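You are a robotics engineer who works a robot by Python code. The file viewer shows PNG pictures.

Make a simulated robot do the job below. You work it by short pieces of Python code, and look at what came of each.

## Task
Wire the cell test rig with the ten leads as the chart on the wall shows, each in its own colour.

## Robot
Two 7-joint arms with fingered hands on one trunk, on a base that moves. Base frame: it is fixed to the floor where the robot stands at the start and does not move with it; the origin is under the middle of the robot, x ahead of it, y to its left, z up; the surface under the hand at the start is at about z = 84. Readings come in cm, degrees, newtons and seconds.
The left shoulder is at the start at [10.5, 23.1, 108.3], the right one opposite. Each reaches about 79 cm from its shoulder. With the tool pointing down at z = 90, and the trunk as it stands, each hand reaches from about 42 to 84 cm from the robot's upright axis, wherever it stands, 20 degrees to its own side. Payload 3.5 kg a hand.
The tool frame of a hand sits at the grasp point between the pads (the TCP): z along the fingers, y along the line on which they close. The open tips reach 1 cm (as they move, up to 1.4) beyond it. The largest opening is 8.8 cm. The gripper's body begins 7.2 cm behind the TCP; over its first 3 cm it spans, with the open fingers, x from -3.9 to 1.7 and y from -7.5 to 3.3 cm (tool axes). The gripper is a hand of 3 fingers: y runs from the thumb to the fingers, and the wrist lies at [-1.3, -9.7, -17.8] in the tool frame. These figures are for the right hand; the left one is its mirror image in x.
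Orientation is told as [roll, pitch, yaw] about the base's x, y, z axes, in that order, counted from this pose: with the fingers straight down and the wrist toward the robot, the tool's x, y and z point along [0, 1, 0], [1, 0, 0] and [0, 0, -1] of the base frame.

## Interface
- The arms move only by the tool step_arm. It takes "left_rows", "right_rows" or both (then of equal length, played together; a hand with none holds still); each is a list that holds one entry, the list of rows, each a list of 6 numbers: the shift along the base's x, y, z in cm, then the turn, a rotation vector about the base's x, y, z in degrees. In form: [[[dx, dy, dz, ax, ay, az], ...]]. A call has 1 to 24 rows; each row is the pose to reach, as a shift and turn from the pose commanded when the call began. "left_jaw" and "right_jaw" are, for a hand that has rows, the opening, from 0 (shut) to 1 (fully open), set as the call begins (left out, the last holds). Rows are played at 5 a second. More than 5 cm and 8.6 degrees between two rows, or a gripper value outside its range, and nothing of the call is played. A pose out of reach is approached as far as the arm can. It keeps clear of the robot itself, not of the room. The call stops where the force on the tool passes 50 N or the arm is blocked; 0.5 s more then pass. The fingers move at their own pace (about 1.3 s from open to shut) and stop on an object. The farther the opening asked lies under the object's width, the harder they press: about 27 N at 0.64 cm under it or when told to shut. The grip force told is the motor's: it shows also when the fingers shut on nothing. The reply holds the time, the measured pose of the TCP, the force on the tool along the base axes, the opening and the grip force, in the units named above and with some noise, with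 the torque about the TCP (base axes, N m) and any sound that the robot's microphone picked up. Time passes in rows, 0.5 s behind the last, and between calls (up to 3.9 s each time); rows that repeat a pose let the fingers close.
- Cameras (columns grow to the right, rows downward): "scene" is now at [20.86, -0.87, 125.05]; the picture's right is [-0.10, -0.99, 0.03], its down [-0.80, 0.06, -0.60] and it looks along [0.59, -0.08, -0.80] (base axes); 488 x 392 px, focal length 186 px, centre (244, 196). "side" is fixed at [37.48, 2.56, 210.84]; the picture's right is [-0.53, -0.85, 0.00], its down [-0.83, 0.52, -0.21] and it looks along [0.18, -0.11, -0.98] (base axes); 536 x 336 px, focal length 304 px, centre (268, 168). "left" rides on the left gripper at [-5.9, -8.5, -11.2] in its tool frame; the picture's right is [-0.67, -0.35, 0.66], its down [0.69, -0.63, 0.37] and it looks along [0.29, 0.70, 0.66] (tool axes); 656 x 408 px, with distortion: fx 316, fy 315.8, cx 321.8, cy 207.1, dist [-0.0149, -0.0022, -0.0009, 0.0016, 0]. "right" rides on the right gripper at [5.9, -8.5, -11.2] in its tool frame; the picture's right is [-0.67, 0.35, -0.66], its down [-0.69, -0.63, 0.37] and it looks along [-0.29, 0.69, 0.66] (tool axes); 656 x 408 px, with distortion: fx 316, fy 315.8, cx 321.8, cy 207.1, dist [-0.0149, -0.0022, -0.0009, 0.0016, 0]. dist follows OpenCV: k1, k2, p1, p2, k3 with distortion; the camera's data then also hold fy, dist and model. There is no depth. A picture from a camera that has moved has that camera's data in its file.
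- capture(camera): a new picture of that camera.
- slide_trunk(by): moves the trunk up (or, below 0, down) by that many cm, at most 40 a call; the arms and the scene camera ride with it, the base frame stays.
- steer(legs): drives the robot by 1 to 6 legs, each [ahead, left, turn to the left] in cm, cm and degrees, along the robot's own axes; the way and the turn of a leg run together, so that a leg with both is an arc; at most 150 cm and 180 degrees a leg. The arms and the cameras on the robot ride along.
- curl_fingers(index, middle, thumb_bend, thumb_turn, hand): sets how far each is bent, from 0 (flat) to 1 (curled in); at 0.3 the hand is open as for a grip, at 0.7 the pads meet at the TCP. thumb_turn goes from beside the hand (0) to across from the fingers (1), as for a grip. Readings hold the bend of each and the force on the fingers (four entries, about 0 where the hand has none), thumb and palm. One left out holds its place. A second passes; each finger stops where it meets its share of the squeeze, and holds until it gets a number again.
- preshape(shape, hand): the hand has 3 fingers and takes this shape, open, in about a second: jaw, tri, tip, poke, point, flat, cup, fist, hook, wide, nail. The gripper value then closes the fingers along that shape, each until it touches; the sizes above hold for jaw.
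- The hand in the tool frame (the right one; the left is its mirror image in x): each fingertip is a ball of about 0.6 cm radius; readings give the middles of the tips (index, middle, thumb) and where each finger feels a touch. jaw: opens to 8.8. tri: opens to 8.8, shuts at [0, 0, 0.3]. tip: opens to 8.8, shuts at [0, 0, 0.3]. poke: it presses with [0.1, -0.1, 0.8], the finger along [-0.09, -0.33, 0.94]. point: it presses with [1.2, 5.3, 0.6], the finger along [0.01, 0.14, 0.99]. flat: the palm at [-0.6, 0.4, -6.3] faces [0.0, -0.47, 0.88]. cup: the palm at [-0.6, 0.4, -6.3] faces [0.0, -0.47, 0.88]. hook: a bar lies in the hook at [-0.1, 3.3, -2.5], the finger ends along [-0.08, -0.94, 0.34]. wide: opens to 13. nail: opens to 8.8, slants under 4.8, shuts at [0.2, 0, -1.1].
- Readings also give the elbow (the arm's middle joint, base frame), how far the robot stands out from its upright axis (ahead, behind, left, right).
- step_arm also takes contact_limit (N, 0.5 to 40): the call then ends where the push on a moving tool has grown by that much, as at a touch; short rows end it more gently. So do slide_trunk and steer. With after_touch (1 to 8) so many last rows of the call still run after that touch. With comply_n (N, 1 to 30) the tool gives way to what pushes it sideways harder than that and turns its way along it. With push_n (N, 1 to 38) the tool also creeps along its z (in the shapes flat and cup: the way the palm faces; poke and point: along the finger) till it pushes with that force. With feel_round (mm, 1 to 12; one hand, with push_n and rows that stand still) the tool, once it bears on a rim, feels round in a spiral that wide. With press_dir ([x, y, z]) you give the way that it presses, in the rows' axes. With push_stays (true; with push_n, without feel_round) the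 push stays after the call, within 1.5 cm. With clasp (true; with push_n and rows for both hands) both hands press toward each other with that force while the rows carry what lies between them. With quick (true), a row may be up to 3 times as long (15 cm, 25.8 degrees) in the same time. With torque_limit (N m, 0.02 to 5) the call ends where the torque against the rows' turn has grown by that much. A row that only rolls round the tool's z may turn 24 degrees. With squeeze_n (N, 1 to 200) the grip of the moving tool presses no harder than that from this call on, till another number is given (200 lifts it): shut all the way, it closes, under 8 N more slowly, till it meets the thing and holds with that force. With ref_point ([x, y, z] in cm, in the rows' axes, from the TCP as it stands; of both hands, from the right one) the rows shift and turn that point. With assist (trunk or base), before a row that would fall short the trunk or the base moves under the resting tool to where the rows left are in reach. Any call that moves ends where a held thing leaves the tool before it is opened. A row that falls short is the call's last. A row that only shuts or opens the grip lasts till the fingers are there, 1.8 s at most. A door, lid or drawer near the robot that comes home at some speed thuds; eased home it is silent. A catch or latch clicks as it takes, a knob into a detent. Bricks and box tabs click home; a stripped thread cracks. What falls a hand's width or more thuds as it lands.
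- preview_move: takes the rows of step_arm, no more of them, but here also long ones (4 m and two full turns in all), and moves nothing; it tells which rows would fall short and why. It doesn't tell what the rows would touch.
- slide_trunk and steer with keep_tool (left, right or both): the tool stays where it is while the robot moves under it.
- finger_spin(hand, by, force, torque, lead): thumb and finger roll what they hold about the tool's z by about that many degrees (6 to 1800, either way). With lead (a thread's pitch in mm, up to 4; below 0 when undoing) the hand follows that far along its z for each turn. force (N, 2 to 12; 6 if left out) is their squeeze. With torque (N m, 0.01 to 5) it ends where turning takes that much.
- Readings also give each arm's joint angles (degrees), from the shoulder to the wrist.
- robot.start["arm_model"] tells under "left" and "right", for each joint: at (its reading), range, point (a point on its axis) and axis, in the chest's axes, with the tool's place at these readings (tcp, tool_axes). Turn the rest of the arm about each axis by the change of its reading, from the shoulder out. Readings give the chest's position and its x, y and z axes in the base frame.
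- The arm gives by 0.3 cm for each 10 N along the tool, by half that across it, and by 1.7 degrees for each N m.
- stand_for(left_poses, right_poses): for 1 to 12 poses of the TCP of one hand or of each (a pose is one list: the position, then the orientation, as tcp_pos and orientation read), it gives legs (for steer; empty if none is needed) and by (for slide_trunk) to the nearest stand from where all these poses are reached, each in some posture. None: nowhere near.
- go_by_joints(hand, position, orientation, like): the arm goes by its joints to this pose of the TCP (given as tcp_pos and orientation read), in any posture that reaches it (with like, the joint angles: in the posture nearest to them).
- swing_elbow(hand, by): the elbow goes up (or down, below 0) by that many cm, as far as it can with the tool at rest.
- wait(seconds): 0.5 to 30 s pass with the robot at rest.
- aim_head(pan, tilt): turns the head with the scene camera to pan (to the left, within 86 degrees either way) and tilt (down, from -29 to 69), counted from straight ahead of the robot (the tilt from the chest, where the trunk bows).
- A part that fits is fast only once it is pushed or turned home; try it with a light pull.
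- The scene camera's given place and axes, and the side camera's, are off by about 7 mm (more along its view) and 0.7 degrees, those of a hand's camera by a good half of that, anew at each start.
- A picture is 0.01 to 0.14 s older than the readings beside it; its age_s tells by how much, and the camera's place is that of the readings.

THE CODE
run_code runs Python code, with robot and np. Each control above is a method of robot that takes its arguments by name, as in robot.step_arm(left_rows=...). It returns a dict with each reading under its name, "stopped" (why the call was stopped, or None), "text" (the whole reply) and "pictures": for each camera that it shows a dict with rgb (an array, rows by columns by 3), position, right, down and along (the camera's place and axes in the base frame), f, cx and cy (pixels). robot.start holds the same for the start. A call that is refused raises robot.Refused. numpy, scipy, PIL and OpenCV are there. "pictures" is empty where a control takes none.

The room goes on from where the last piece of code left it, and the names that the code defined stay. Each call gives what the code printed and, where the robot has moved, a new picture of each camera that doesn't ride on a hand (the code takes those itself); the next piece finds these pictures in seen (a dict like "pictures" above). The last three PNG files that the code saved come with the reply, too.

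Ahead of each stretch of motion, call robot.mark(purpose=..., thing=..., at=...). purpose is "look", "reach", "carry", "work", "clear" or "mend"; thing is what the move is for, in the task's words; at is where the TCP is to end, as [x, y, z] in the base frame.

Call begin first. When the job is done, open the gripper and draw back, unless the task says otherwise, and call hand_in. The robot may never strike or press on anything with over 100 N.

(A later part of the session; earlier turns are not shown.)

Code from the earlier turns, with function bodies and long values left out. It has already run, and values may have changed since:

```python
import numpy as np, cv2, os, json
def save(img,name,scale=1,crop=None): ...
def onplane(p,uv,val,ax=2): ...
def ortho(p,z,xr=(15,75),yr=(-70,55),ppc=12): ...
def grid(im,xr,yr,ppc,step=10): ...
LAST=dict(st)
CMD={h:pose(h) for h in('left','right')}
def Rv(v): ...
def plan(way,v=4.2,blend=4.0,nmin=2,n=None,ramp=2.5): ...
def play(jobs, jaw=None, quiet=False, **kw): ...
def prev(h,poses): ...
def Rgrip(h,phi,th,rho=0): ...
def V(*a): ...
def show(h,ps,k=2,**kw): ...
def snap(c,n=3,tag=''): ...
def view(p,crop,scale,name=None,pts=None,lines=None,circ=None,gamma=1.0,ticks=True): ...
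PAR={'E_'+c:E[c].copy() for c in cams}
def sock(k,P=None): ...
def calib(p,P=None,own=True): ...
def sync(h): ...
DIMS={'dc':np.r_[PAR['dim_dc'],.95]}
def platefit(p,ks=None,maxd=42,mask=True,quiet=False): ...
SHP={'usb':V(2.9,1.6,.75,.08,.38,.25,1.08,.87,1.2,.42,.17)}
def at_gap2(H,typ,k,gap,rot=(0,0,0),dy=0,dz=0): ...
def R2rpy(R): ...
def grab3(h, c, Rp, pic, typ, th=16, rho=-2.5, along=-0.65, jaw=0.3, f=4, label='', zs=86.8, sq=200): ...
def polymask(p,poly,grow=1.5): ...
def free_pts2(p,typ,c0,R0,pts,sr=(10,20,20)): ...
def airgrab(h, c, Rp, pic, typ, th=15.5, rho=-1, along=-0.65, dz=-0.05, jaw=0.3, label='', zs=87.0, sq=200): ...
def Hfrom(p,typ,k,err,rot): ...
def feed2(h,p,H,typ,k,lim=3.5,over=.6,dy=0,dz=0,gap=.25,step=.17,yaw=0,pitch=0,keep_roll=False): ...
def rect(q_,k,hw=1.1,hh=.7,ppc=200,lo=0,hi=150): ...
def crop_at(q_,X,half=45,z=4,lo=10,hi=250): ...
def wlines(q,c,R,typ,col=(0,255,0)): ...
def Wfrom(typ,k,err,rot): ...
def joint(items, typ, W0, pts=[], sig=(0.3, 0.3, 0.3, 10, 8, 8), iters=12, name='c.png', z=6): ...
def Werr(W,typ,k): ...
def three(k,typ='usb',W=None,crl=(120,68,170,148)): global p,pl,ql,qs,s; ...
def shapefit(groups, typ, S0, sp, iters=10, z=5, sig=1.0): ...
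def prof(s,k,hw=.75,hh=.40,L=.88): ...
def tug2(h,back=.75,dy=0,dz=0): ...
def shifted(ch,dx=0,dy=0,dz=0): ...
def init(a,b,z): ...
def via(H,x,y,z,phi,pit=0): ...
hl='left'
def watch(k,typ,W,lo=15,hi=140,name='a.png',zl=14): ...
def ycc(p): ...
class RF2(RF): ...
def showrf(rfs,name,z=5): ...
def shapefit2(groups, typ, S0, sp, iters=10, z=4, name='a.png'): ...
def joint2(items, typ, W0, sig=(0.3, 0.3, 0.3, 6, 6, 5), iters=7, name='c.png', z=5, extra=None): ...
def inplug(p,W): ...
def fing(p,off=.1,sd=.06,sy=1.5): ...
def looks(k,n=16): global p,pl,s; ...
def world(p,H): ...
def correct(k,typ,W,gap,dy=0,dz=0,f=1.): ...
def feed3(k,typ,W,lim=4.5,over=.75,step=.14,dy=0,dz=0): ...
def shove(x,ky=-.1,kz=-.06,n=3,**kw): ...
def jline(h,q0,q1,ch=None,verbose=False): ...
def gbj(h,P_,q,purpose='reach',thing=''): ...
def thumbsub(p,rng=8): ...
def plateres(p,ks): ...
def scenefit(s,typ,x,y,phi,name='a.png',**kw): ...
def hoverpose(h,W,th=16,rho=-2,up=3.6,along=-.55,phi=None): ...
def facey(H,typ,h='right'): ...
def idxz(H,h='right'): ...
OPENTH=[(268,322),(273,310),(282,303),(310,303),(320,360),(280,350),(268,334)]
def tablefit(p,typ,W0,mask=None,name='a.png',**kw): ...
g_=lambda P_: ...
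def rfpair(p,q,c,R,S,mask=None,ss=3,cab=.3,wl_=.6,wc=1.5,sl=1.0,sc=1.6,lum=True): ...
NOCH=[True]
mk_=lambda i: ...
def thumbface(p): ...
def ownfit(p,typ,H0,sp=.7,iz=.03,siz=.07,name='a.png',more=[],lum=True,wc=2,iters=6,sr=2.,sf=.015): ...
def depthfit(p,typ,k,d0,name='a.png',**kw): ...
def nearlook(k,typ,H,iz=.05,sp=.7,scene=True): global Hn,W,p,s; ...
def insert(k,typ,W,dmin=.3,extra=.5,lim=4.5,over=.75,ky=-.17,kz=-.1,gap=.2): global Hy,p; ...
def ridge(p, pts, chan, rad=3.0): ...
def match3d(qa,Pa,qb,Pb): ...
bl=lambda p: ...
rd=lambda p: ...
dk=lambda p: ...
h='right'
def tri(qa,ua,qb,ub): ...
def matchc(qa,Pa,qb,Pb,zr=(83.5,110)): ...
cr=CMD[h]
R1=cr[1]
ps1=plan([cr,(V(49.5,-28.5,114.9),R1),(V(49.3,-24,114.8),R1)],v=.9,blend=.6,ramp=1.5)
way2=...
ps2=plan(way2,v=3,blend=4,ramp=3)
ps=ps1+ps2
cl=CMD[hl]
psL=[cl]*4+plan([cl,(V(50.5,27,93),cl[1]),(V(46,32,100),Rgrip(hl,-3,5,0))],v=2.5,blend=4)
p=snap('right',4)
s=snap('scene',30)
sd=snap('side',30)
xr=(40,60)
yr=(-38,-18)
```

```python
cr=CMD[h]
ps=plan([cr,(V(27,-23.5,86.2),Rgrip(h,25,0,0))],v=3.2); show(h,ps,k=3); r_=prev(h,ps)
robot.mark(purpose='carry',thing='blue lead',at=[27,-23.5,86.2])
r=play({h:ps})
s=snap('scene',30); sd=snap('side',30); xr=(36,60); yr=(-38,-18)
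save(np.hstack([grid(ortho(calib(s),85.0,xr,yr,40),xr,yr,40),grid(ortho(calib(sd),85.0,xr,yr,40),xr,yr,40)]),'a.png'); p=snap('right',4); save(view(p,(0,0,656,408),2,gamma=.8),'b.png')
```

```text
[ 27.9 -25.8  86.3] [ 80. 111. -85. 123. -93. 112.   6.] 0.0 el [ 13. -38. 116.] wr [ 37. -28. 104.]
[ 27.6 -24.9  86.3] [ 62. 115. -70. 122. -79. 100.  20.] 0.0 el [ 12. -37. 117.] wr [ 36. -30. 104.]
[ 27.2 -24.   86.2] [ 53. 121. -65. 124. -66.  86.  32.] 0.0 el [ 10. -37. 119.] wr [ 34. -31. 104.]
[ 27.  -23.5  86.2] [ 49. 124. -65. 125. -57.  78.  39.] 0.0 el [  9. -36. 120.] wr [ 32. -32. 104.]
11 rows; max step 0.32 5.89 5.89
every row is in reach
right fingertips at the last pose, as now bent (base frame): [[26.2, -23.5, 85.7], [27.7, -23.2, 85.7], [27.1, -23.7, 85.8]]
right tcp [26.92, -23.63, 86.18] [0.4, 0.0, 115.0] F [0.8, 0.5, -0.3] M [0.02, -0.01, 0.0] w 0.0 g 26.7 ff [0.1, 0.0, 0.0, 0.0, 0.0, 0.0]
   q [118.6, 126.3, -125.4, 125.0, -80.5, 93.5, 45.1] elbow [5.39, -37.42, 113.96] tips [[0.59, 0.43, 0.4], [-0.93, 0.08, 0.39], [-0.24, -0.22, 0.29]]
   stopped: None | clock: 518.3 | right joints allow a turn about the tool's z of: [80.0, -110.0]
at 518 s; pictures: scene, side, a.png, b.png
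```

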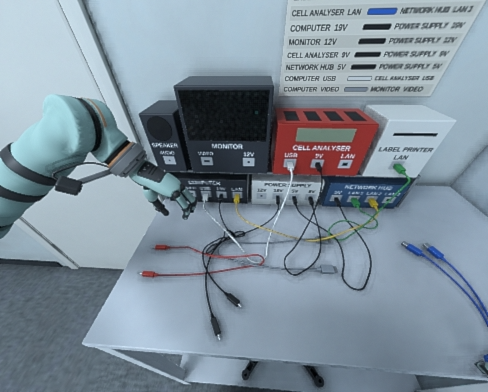

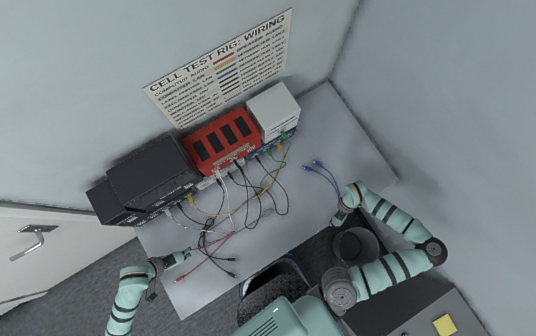

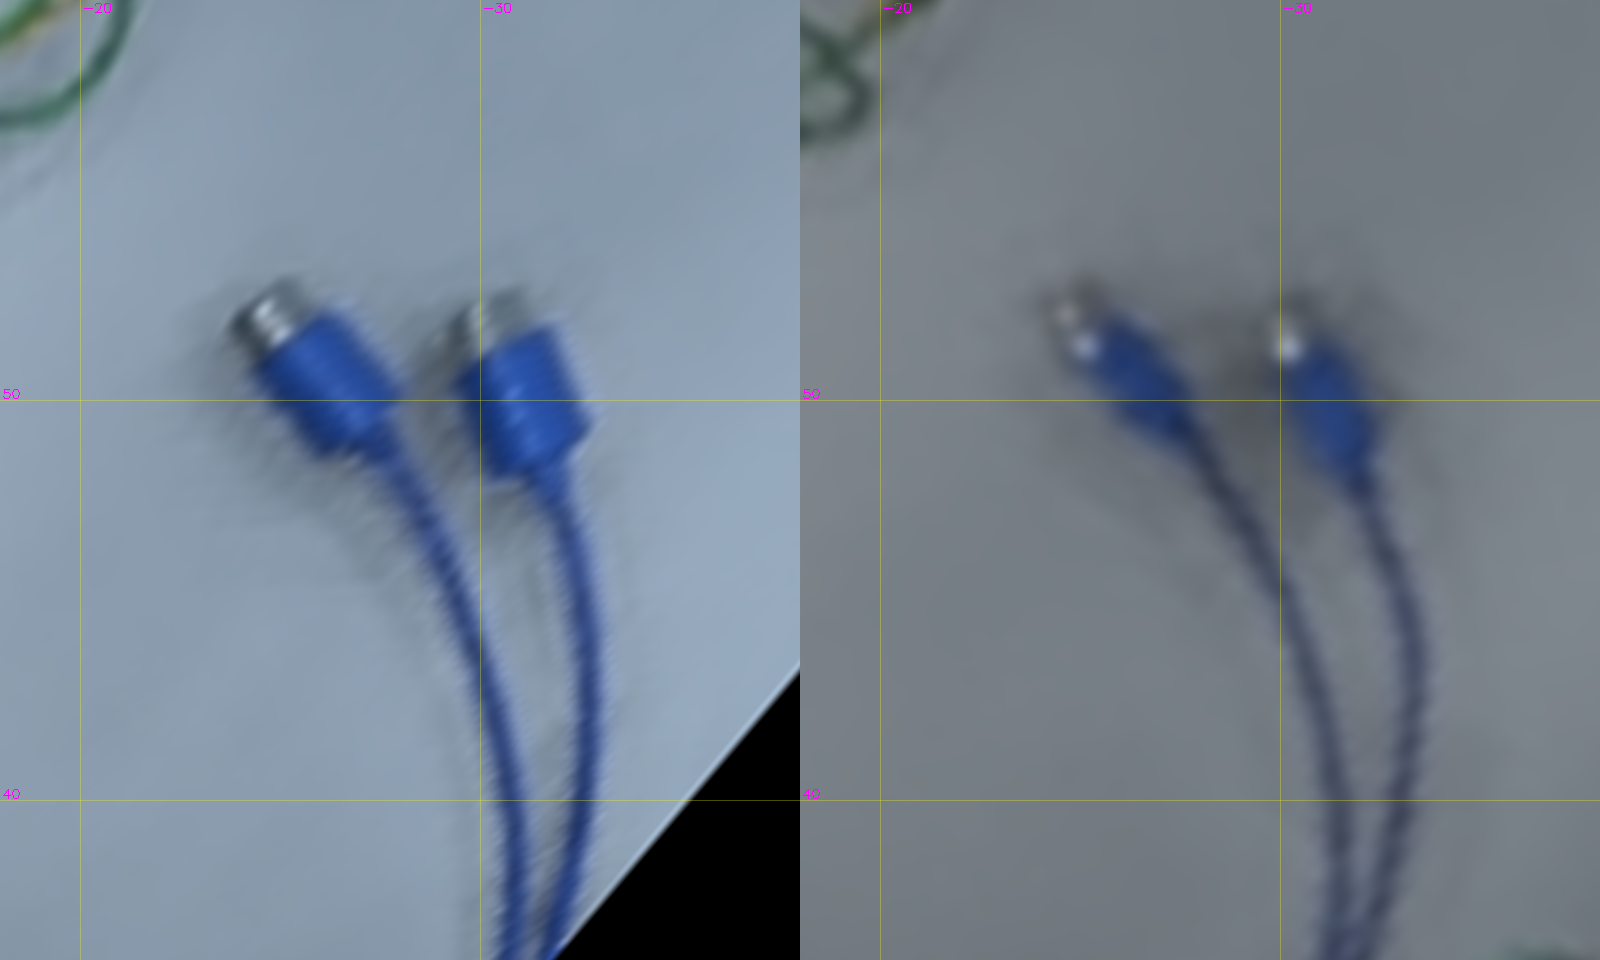

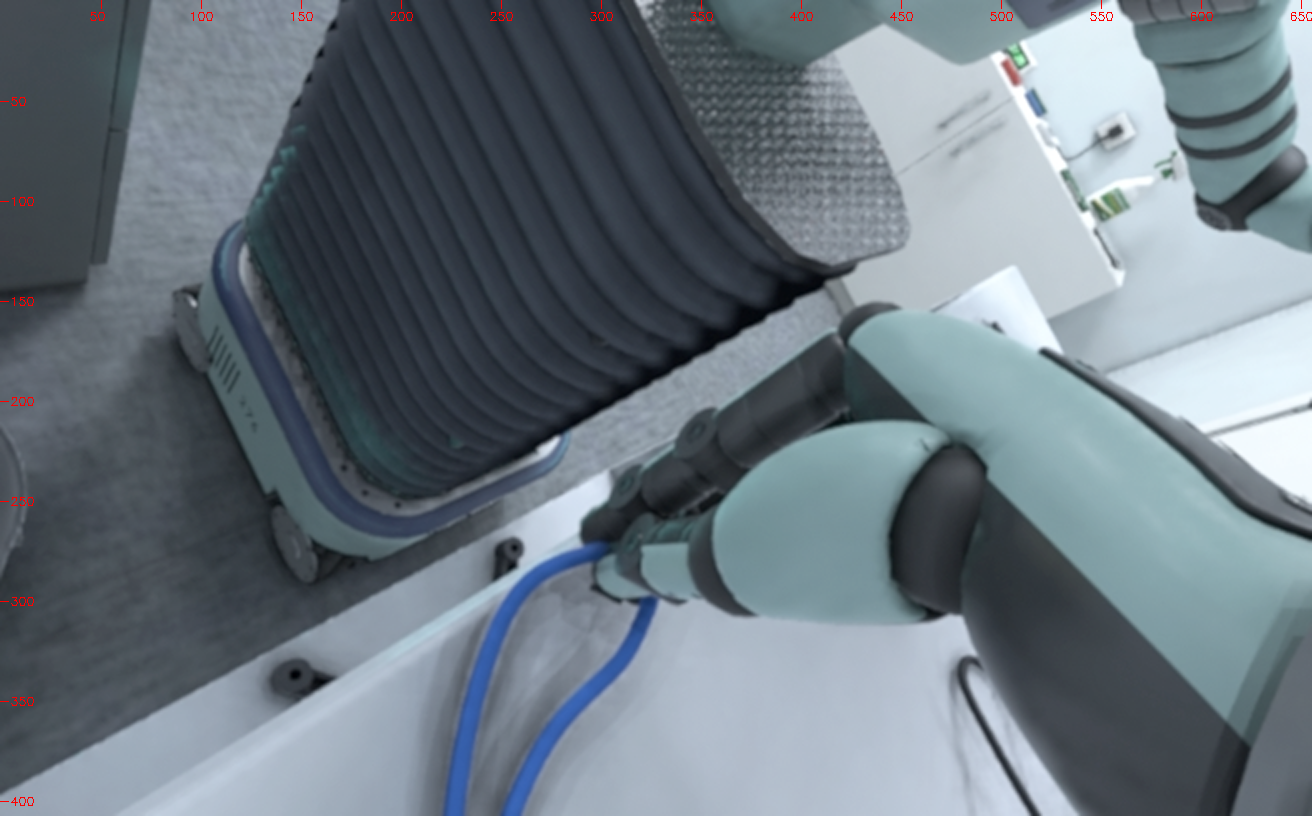

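```python
typ='lan'; NOCH[0]=False; k='h3'
W0=(V(49.9,-31.2,PAR['zt'][0]+.62),Rv([0,0,22])); hov=hoverpose(h,W0,up=3.8)
cr=CMD[h]; c1=(V(27.6,-24.5,85.6),cr[1])
ps=[c1]*3+plan([c1,(V(28,-24.7,90),cr[1]),(V(42,-29,91),Rgrip(h,22,12,-2)),hov],v=4.2,blend=4); show(h,ps,k=3); r_=prev(h,ps)
robot.mark(purpose='reach',thing='blue lead plug (for NETWORK HUB LAN 3)',at=[round(float(x),1) for x in hov[0]])
r=play({h:ps},jaw={h:.34})
pH=p=snap(h,16); s=snap('scene',8); save(view(p,(230,130,470,400),5,gamma=.7),'b.png')
```

```text
[ 27.6 -24.5  85.6] [ 67. 121. -82. 123. -64.  81.  39.] 0.0 el [  9. -37. 119.] wr [ 33. -33. 103.]
[ 31.3 -25.7  90.2] [ 60. 121. -67. 115. -61.  91.  35.] 0.0 el [  9. -37. 119.] wr [ 36. -34. 108.]
[ 42.7 -29.2  90.7] [ 60. 104. -59.  88. -65. 100.  28.] 0.0 el [ 16. -38. 114.] wr [ 44. -40. 108.]
[ 49.3 -31.4  89. ] [ 70.  91. -66.  68. -72. 107.  19.] 0.0 el [ 22. -37. 110.] wr [ 50. -42. 106.]
12 rows; max step 4.02 3.45 3.45
every row is in reach
right fingertips at the last pose, as now bent (base frame): [[48.6, -31.2, 88.4], [50.1, -31.0, 88.8], [49.5, -31.5, 88.7]]
right tcp [49.17, -31.49, 89.01] [-16.0, -2.4, 112.3] F [0.7, 0.4, 0.2] M [-0.01, 0.0, -0.01] w 3.01 g 0.1 ff [0.0, 0.0, 0.0, 0.0, 0.0, 0.0]
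   q [105.7, 91.1, -118.5, 68.5, -50.9, 99.8, 10.5] elbow [23.16, -34.74, 115.16] tips [[0.5, 2.12, 0.42], [-0.97, 2.1, 0.31], [0.0, -2.18, 0.25]]
   stopped: None | clock: 521.2 | right joints allow a turn about the tool's z of: [90.0, -240.0]
at 521 s; pictures: scene, side, b.png
```

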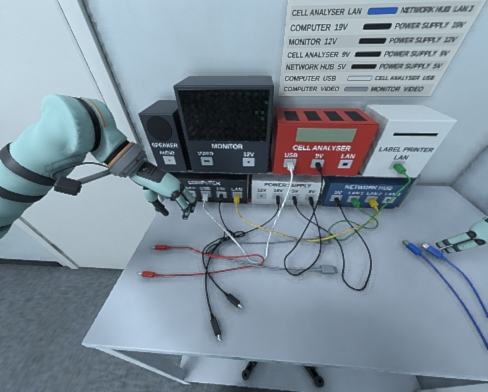

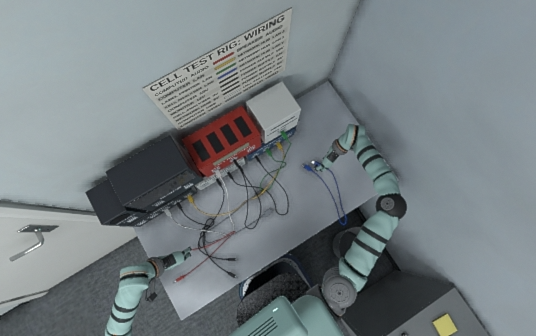

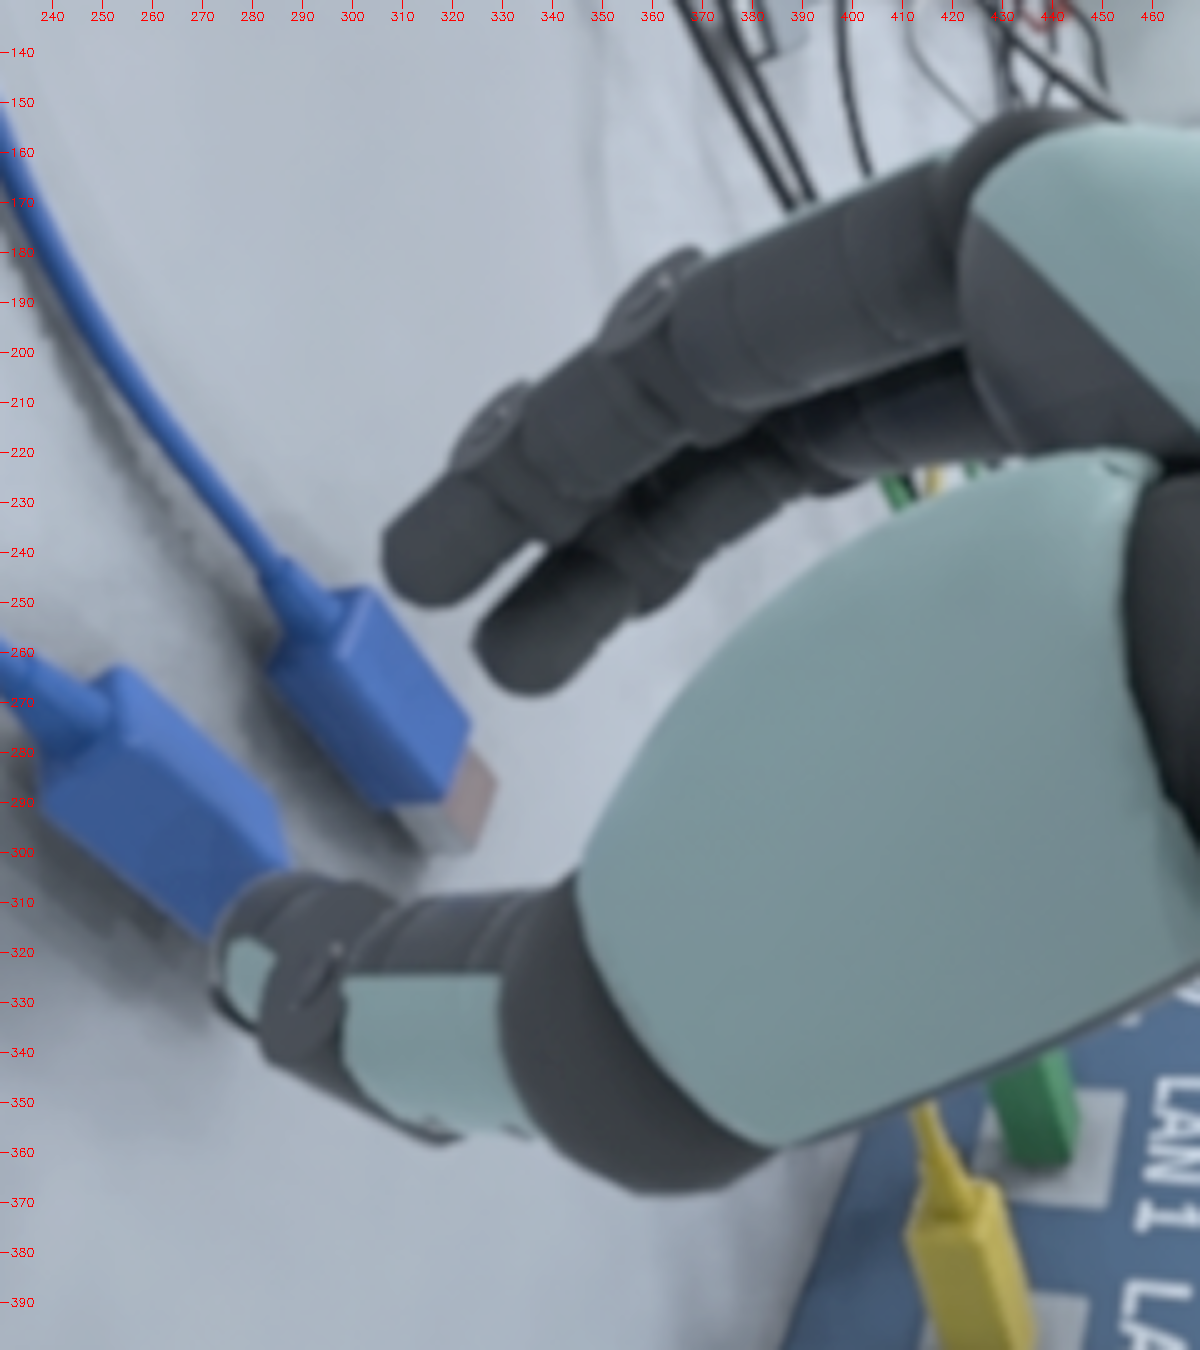

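```python
print(SHP['lan'],DIMS['lan'],PAR['zt'])
platefit(p)
q=calib(p); print(onplane(q,[(303,272),(263,289)],84.9))
```

```text
[2.93 1.44 1.24 0.12 0.4  0.25 1.01 1.14 1.2  0.72 0.19] [2.93 1.44 1.24 1.14] [84.19]
true-reading [ 0.    0.06 -0.06] rot [ 0.02 -0.05 -0.02] {'h5': (1, 1.51), 'h1': (17, 0.32), 'h2': (6, 0.19)}
[[ 50.84 -26.95  84.9 ]
 [ 49.98 -30.67  84.9 ]]
at 521 s; pictures: none, as the robot has not moved
```

```python
m=polymask(p,OPENTH,2); res={}; ims=[]
for nm,(x,y,ph) in {'R':(49.9,-31.0,22),'L':(50.6,-26.5,38)}.items():
    for ro in (0,90):
        W=joint2([(p,m,dict(sl=1.0,wl_=.4,wc=2))],'lan',(V(x,y,84.19+(.62 if ro==0 else .72)),Rv([0,0,ph])@Rv([ro,0,0])),sig=(.5,.3,.3,12,4,6),name='t.png',iters=7)
        res[nm,ro]=W; print(nm,ro,W[0],R2rpy(W[1]))
        ims.append(view(p,(225,235,340,325),8,lines=wlines(q,*W,'lan'),gamma=.7))
save(np.vstack([np.hstack(ims[:2]),np.hstack(ims[2:])]),'a.png')
```

```text
change [ 0.07  0.17  0.04 -5.03 -2.16  6.64] +- [0.01 0.01 0.01 0.66 0.31 0.2 ] tip sd [0.01 0.02] rms [6.4, 1.9]
R 0 [ 49.9  -30.82  84.85] [-5.15 -1.86 28.73]
change [ 0.07 -0.09 -0.2  -6.4   7.43  1.24] +- [0.01 0.01 0.01 0.48 0.21 0.32] tip sd [0.02 0.01] rms [6.9, 1.8]
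R 90 [ 49.89 -30.79  84.82] [83.54 -0.82 29.48]
change [ -0.19  -0.36   0.22  -0.68   1.77 -12.38] +- [0.02 0.01 0.01 0.46 0.2  0.2 ] tip sd [0.01 0.01] rms [2.1, 2.2]
L 0 [ 50.67 -26.9   85.03] [-0.87  1.68 25.6 ]
change [ -0.19   0.13   0.13 -10.35  -0.29  -7.57] +- [0.02 0.02 0.01 0.65 0.26 0.27] tip sd [0.02 0.02] rms [9.9, 4.4]
L 90 [ 50.53 -26.72  85.04] [79.58  7.5  37.02]
at 521 s; pictures: t.png, a.png
```

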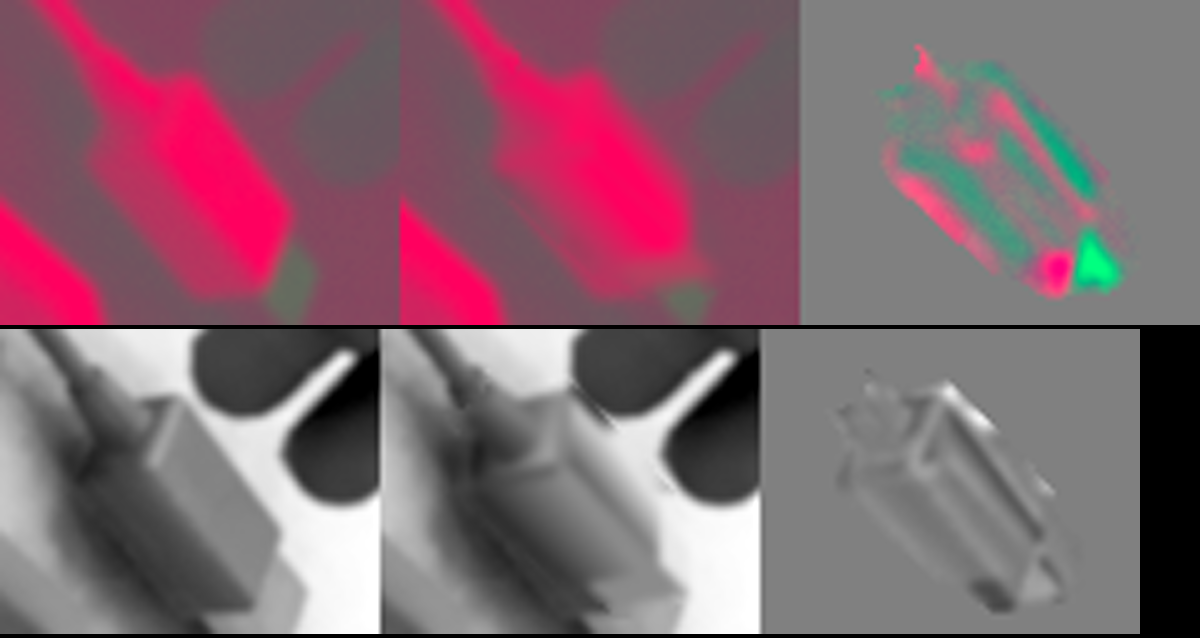

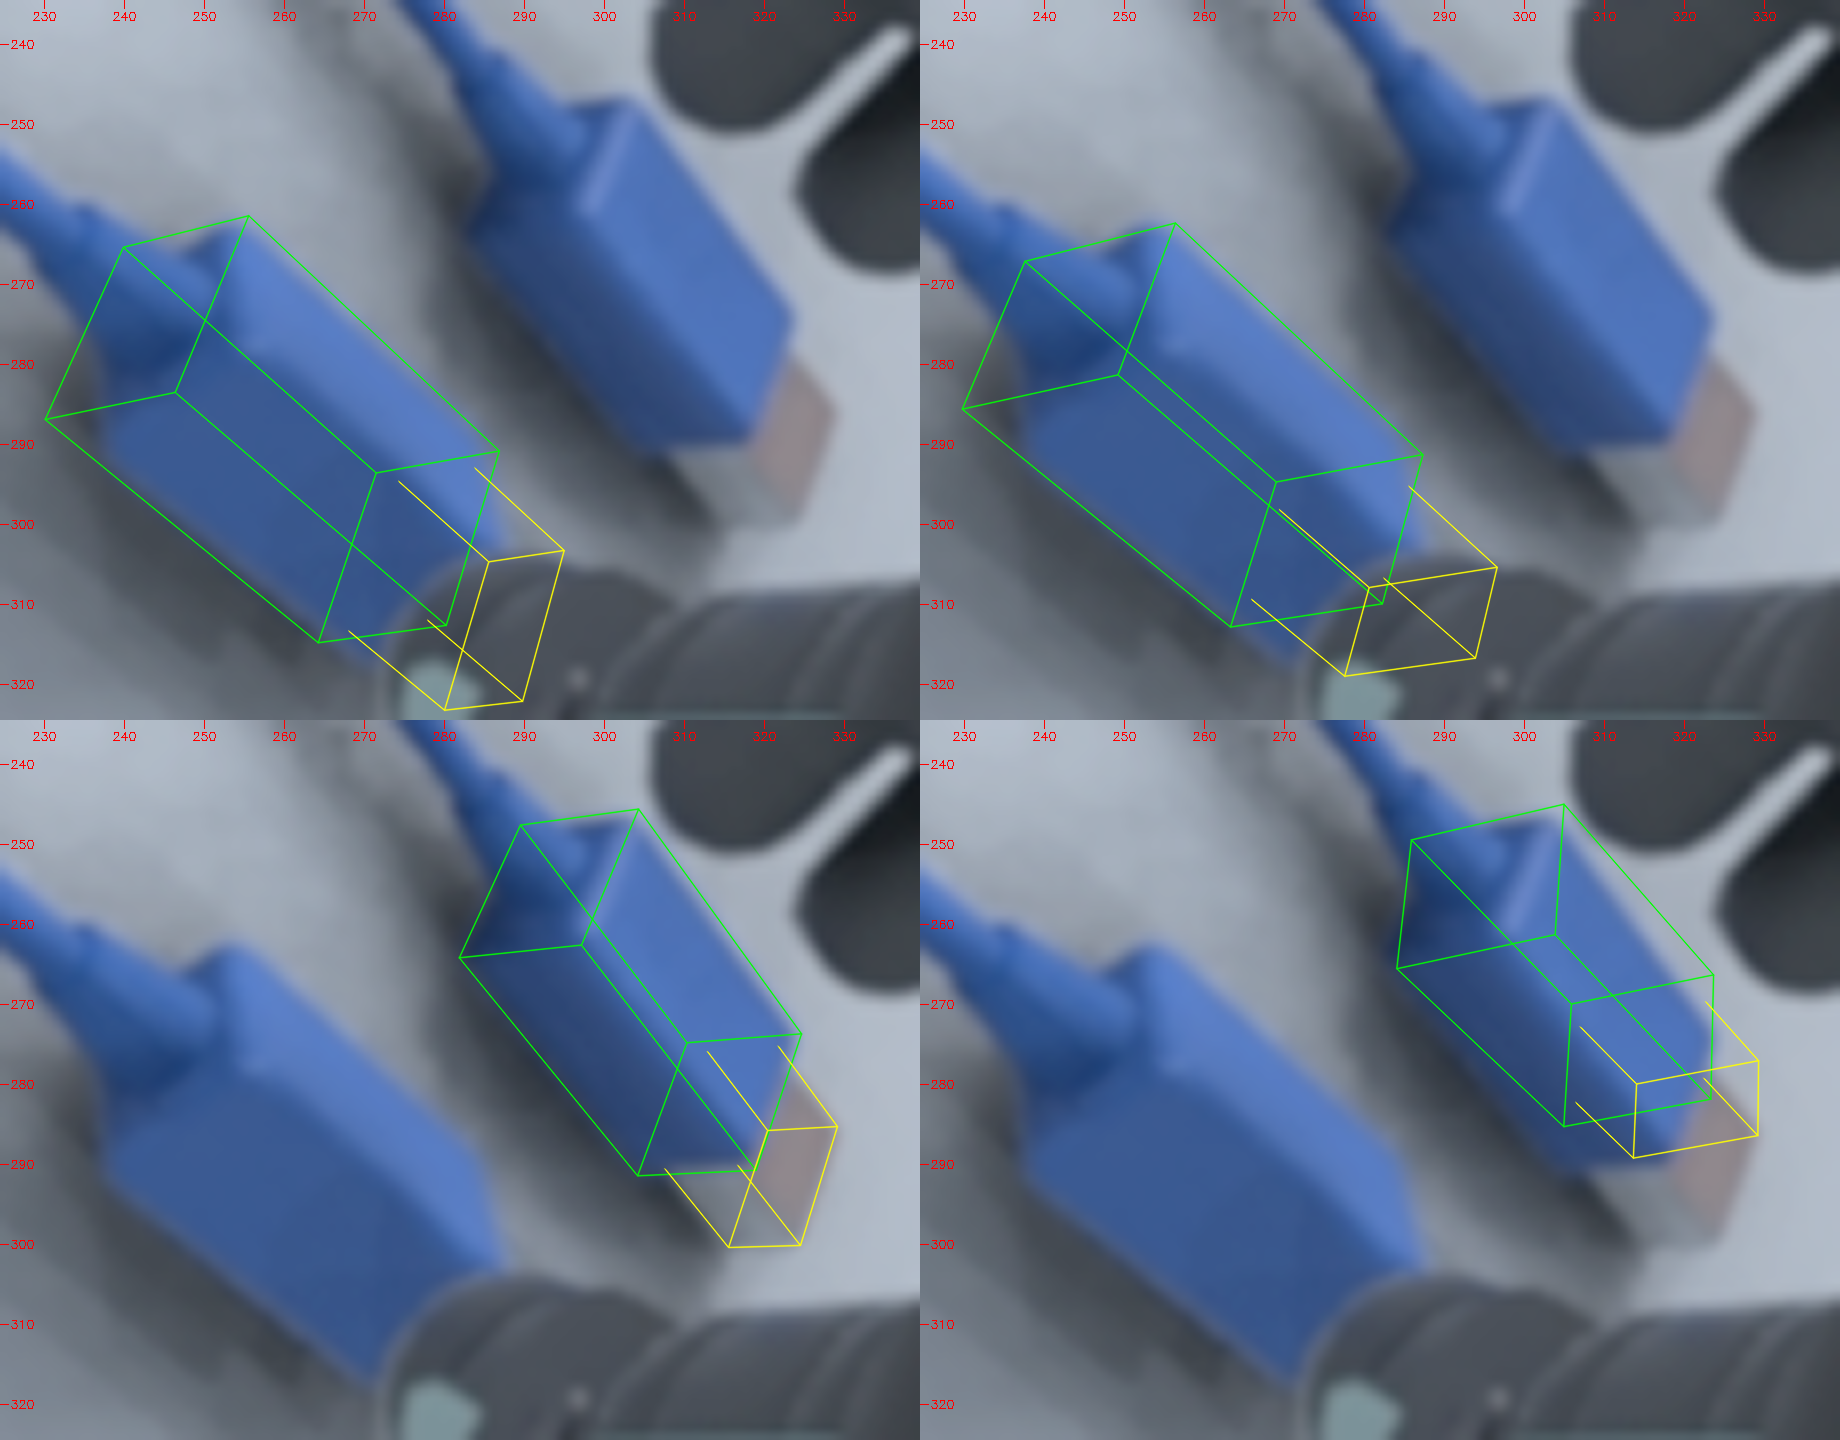

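```python
ims=[]
for ro in (-30,60):
    W=joint2([(p,m,dict(sl=1.0,wl_=.4,wc=2))],'lan',(V(50.1,-31.0,85.1),Rv([0,0,24])@Rv([ro,0,0])),sig=(.5,.3,.3,15,5,6),name=None,iters=9)
    res['R',ro]=W; print(ro,W[0],R2rpy(W[1])); ims.append(view(p,(225,235,340,325),8,lines=wlines(q,*W,'lan'),gamma=.7))
save(np.hstack(ims),'b.png')
WL=tablefit(p,'lan',(V(50.9,-26.7,84.81),Rv([0,0,27])))
```

```text
change [-0.18  0.01  0.13 -4.69 -3.52  4.93] +- [0.01 0.01 0.01 0.32 0.14 0.24] tip sd [0.02 0.01] rms [2.5, 1.0]
-30 [ 49.9  -31.01  85.21] [-34.71  -0.34  30.05]
change [ 0.11 -0.14 -0.52 -7.74  3.9   4.  ] +- [0.01 0.01 0.01 0.38 0.31 0.15] tip sd [0.01 0.02] rms [3.4, 1.3]
60 [ 50.05 -30.61  84.72] [52.19 -1.14 29.46]
change [-0.16  0.04  0.1   0.69  0.95 -2.1 ] +- [0.02 0.01 0.01 0.39 0.18 0.17] tip sd [0.01 0.01] rms [2.0, 2.0]
[ 50.74 -26.74  84.91] [ 0.67  0.96 24.91]
at 521 s; pictures: b.png, a.png
```

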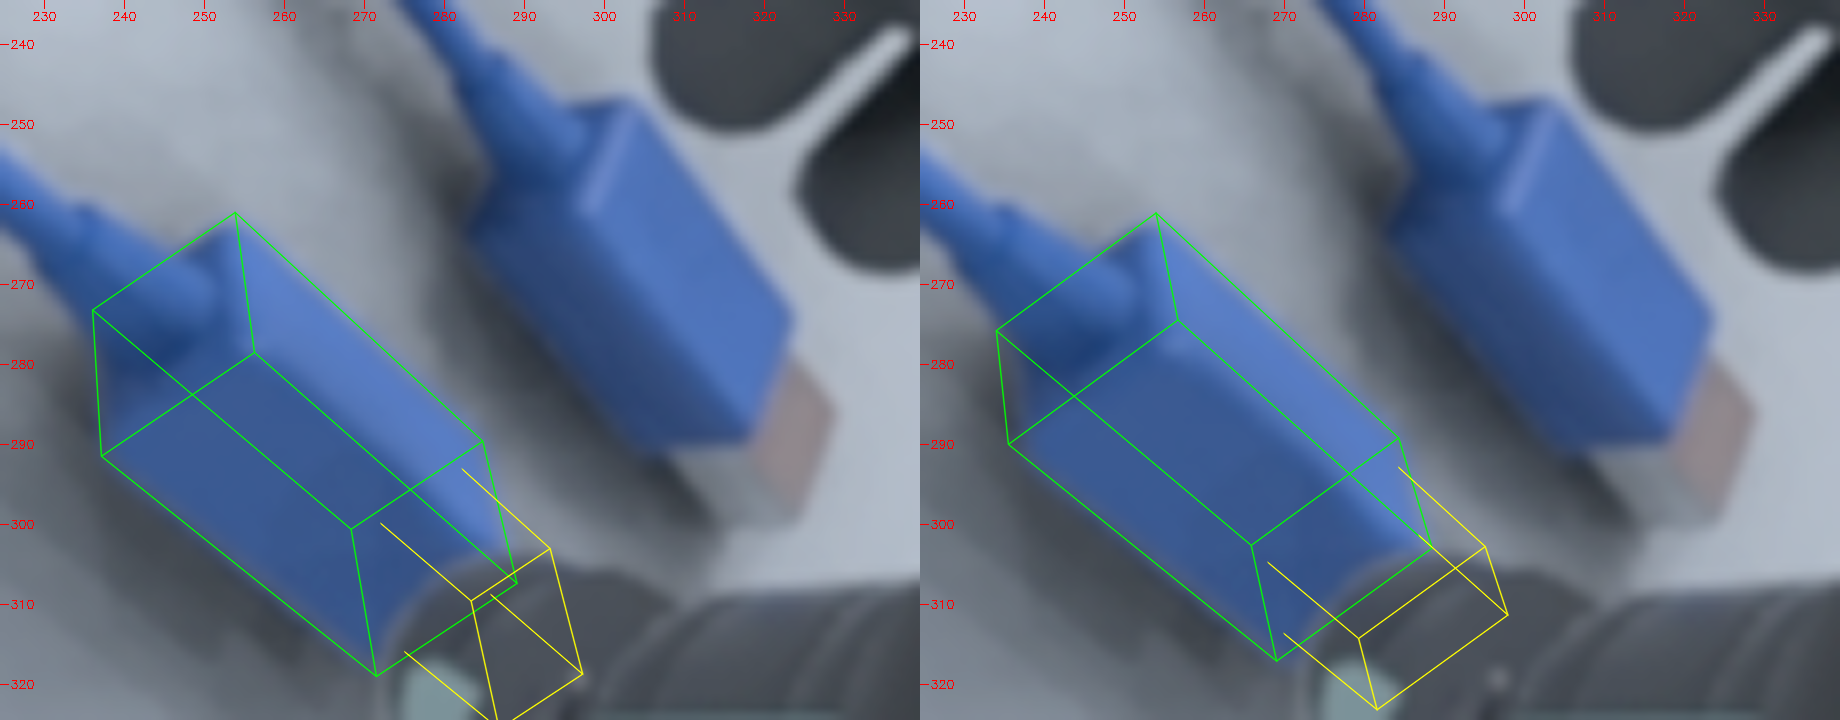

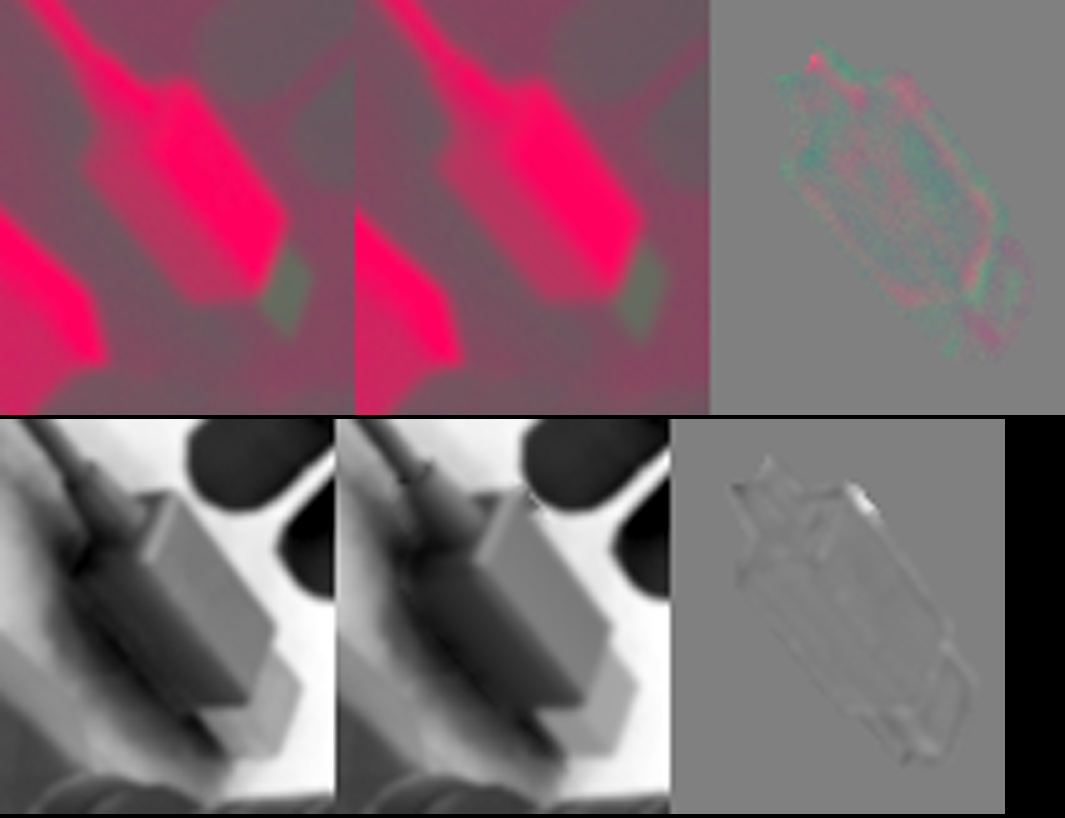

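```python
W=(V(50.78,-26.68,84.81),Rv([0,0,25]))
p,Ht=grab3(h,*W,pH,typ,th=16,rho=-2,along=-.6,jaw=.28,label='blue lead plug (for NETWORK HUB LAN 3)',sq=16,zs=87.6)
H0_=(Ht[0]+V(-.1,thumbface(p)[0]-facey(Ht,typ),.03),Ht[1]); W,Hy=ownfit(p,typ,H0_,iz=.03,sr=1.2)
print('tips in plug',((np.array(LAST[h+'_fingertips'])-Hy[0])@Hy[1]).round(2).tolist())
save(view(g_(p),(250,200,380,330),9,lines=wlines(calib(p),*W,typ)),'b.png')
```

```text
right tcp [50.23, -26.99, 85.05] [-15.9, -2.0, 114.9] F [-0.1, 0.2, 0.2] M [-0.02, 0.0, 0.02] w 2.28 g 0.1 ff [0.1, 0.0, 0.1, 0.0, 0.3, 0.0]
   q [105.1, 87.3, -120.5, 74.4, -45.2, 89.1, 14.3] elbow [24.91, -33.93, 114.49] tips [[0.5, 1.8, 0.37], [-0.87, 1.87, 0.32], [-0.01, -1.88, 0.31]]
   stopped: stopped in row 15 (right hand): the force on the tool changed by as much as was asked; the commanded pose now lies on the row's line, as far along as the tool got | clock: 524.9 | right joints allow a turn about the tool's z of: [90.0, -250.0] | stopped in row 15 (right hand): the force on the tool changed by as much as was asked; the commanded pose now lies on the row's line, as far along as the tool got
tips z [84.62 85.05 84.69]
right tcp [50.1, -26.84, 85.08] [-15.8, -2.3, 115.0] F [0.9, 0.9, 4.7] M [0.04, 0.04, -0.02] w 0.88 g 16.4 ff [15.1, 5.1, 0.0, 0.0, 15.5, 0.0]
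   q [104.9, 87.2, -120.4, 74.5, -45.1, 89.0, 14.3] elbow [24.91, -33.93, 114.49] tips [[0.55, 0.96, 0.28], [-0.93, 1.06, 0.39], [-0.06, -1.22, 0.24]]
   stopped: None | clock: 526.8 | right joints allow a turn about the tool's z of: [90.0, -250.0]
tips z [84.7  85.   84.82] [[0.56, 0.78, 0.46], [-0.83, 0.63, 0.35], [-0.03, -0.79, 0.3]]
tips in plug [[-1.12, 1.14, -0.03], [0.33, 1.22, 0.28], [-0.54, -1.05, 0.09]]
change [-0.01 -0.02 -0.03  0.45 -0.03 -0.89] +- [0.01 0.01 0.01 0.82 0.37 0.38] tip sd [0.03 0.02] rms [2.2, 1.3]
tips in plug [[-1.23, 1.04, -0.0], [0.22, 1.15, 0.3], [-0.62, -1.14, 0.13]]
thumb dx -0.05 score 0.88 face -0.796 want -0.785 idx z -0.039 rpy [ 0.45 -0.03 24.11]
tips in plug [[-1.23, 1.04, -0.0], [0.22, 1.15, 0.3], [-0.62, -1.14, 0.13]]
at 527 s; pictures: scene, side, a.png, b.png
```

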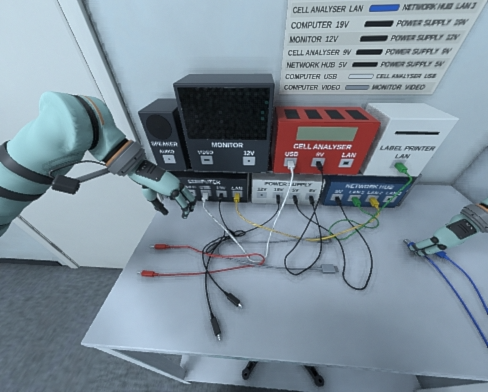

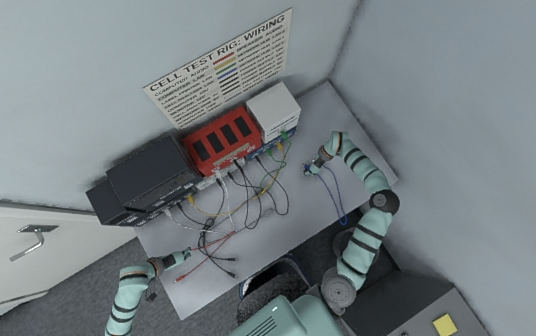

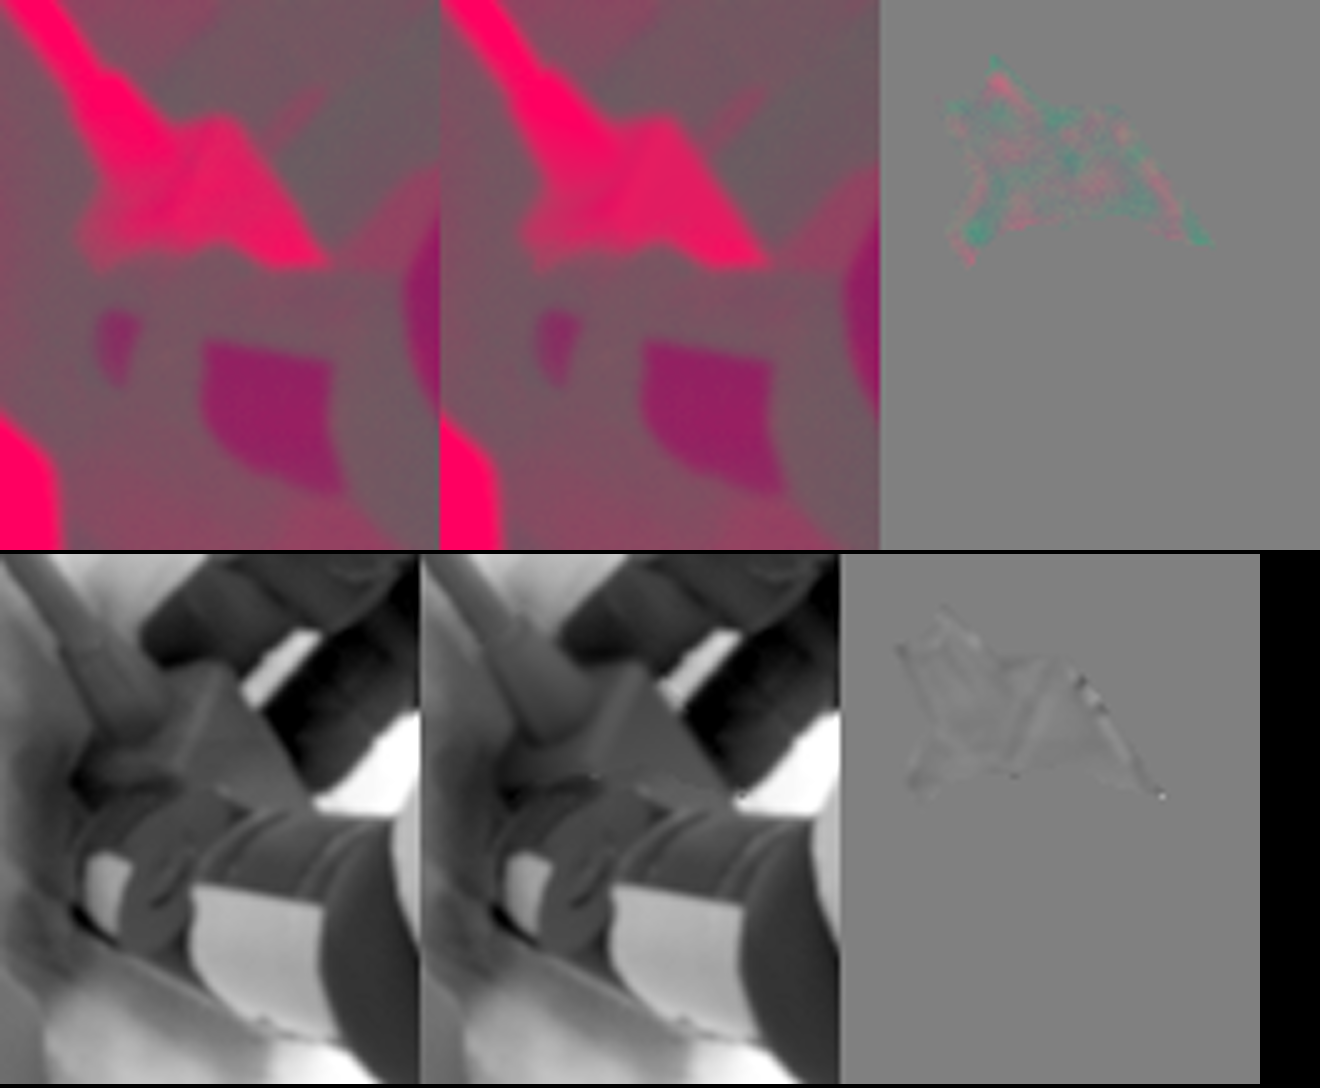

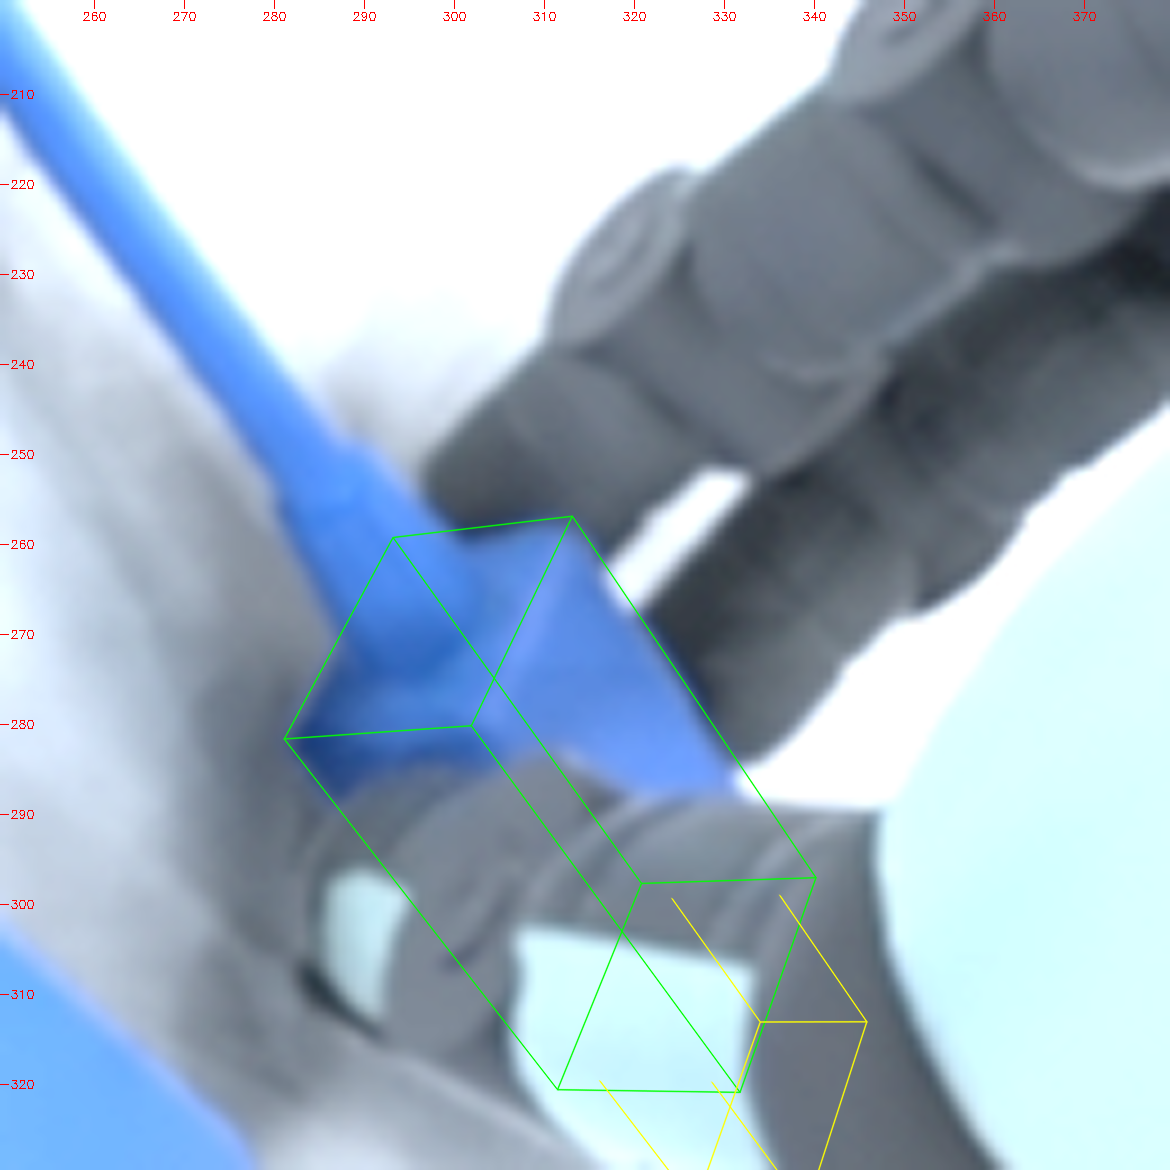

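```python
sync(h); e=at_gap2(Hy,typ,k,.5)
way=[CMD[h],via(Hy,51.5,-26.8,86.8,22),via(Hy,57,-27.2,88.1,4),via(Hy,60.5,sock(k)[1],sock(k)[2],0),e]
ps=plan(way,blend=2.5,v=3.4); show(h,ps,k=3); r_=prev(h,ps)
robot.mark(purpose='carry',thing='blue lead plug to NETWORK HUB LAN 3',at=[round(float(x),1) for x in e[0]])
r=play({h:ps},jaw={h:0},squeeze_n=16)
nearlook(k,typ,Hy,iz=0)
```

```text
[ 51.2 -27.   87.2] [ 83.  89. -85.  73. -61.  95.  25.] 0.0 el [ 24. -36. 111.] wr [ 52. -38. 104.]
[ 57.  -27.   88.5] [ 79.  84. -73.  66. -63.  87.  46.] 0.0 el [ 26. -35. 110.] wr [ 54. -37. 106.]
[ 62.4 -26.2  88.4] [ 83.  72. -72.  48. -69.  92.  44.] 0.0 el [ 31. -31. 108.] wr [ 59. -36. 106.]
8 rows; max step 2.99 5.86 5.86
every row is in reach
right fingertips at the last pose, as now bent (base frame): [[61.9, -25.3, 87.9], [63.3, -25.1, 88.4], [62.5, -27.5, 88.1]]
right tcp [62.37, -26.32, 88.38] [-16.0, -1.8, 90.9] F [0.4, -0.2, 0.0] M [0.0, 0.02, 0.0] w 0.86 g 11.4 ff [7.6, 3.8, 0.1, 0.1, 11.4, 0.1]
   q [102.3, 72.1, -114.8, 49.4, -36.3, 84.6, 35.4] elbow [31.58, -29.63, 112.88] tips [[0.55, 0.96, 0.28], [-0.96, 0.95, 0.28], [0.15, -1.19, 0.31]]
   stopped: None | clock: 529.9 | right joints allow a turn about the tool's z of: [80.0, -30.0]
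true-reading [0.09 0.05 0.02] rot [ 0.04 -0.04  0.1 ] {'an9': (18, 0.3), 'anL': (20, 0.25), 'p5': (12, 0.15), 'p9': (15, 0.2), 'h5': (7, 0.13), 'h3': (7, 0.04)}
rigid (array([-0.4 , -0.09, -0.02]), array([-0.03, -0.07, -0.03]))
change [-0.04 -0.02  0.01  1.63  0.1  -1.08] +- [0.01 0.01 0.01 0.64 0.35 0.34] tip sd [0.02 0.02] rms [2.1, 1.5]
tips in plug [[-1.21, 1.08, -0.04], [0.24, 1.12, 0.37], [-0.75, -1.05, 0.03]]
thumb dx -0.03 score 0.96 face -0.857 want -0.843 idx z -0.076 rpy [ 1.6   0.04 -1.1 ]
(array([-0.44, -0.21, -0.02]), array([ 1.6 ,  0.02, -1.1 ]))
at 532 s; pictures: scene, side, a.png, b.png
```

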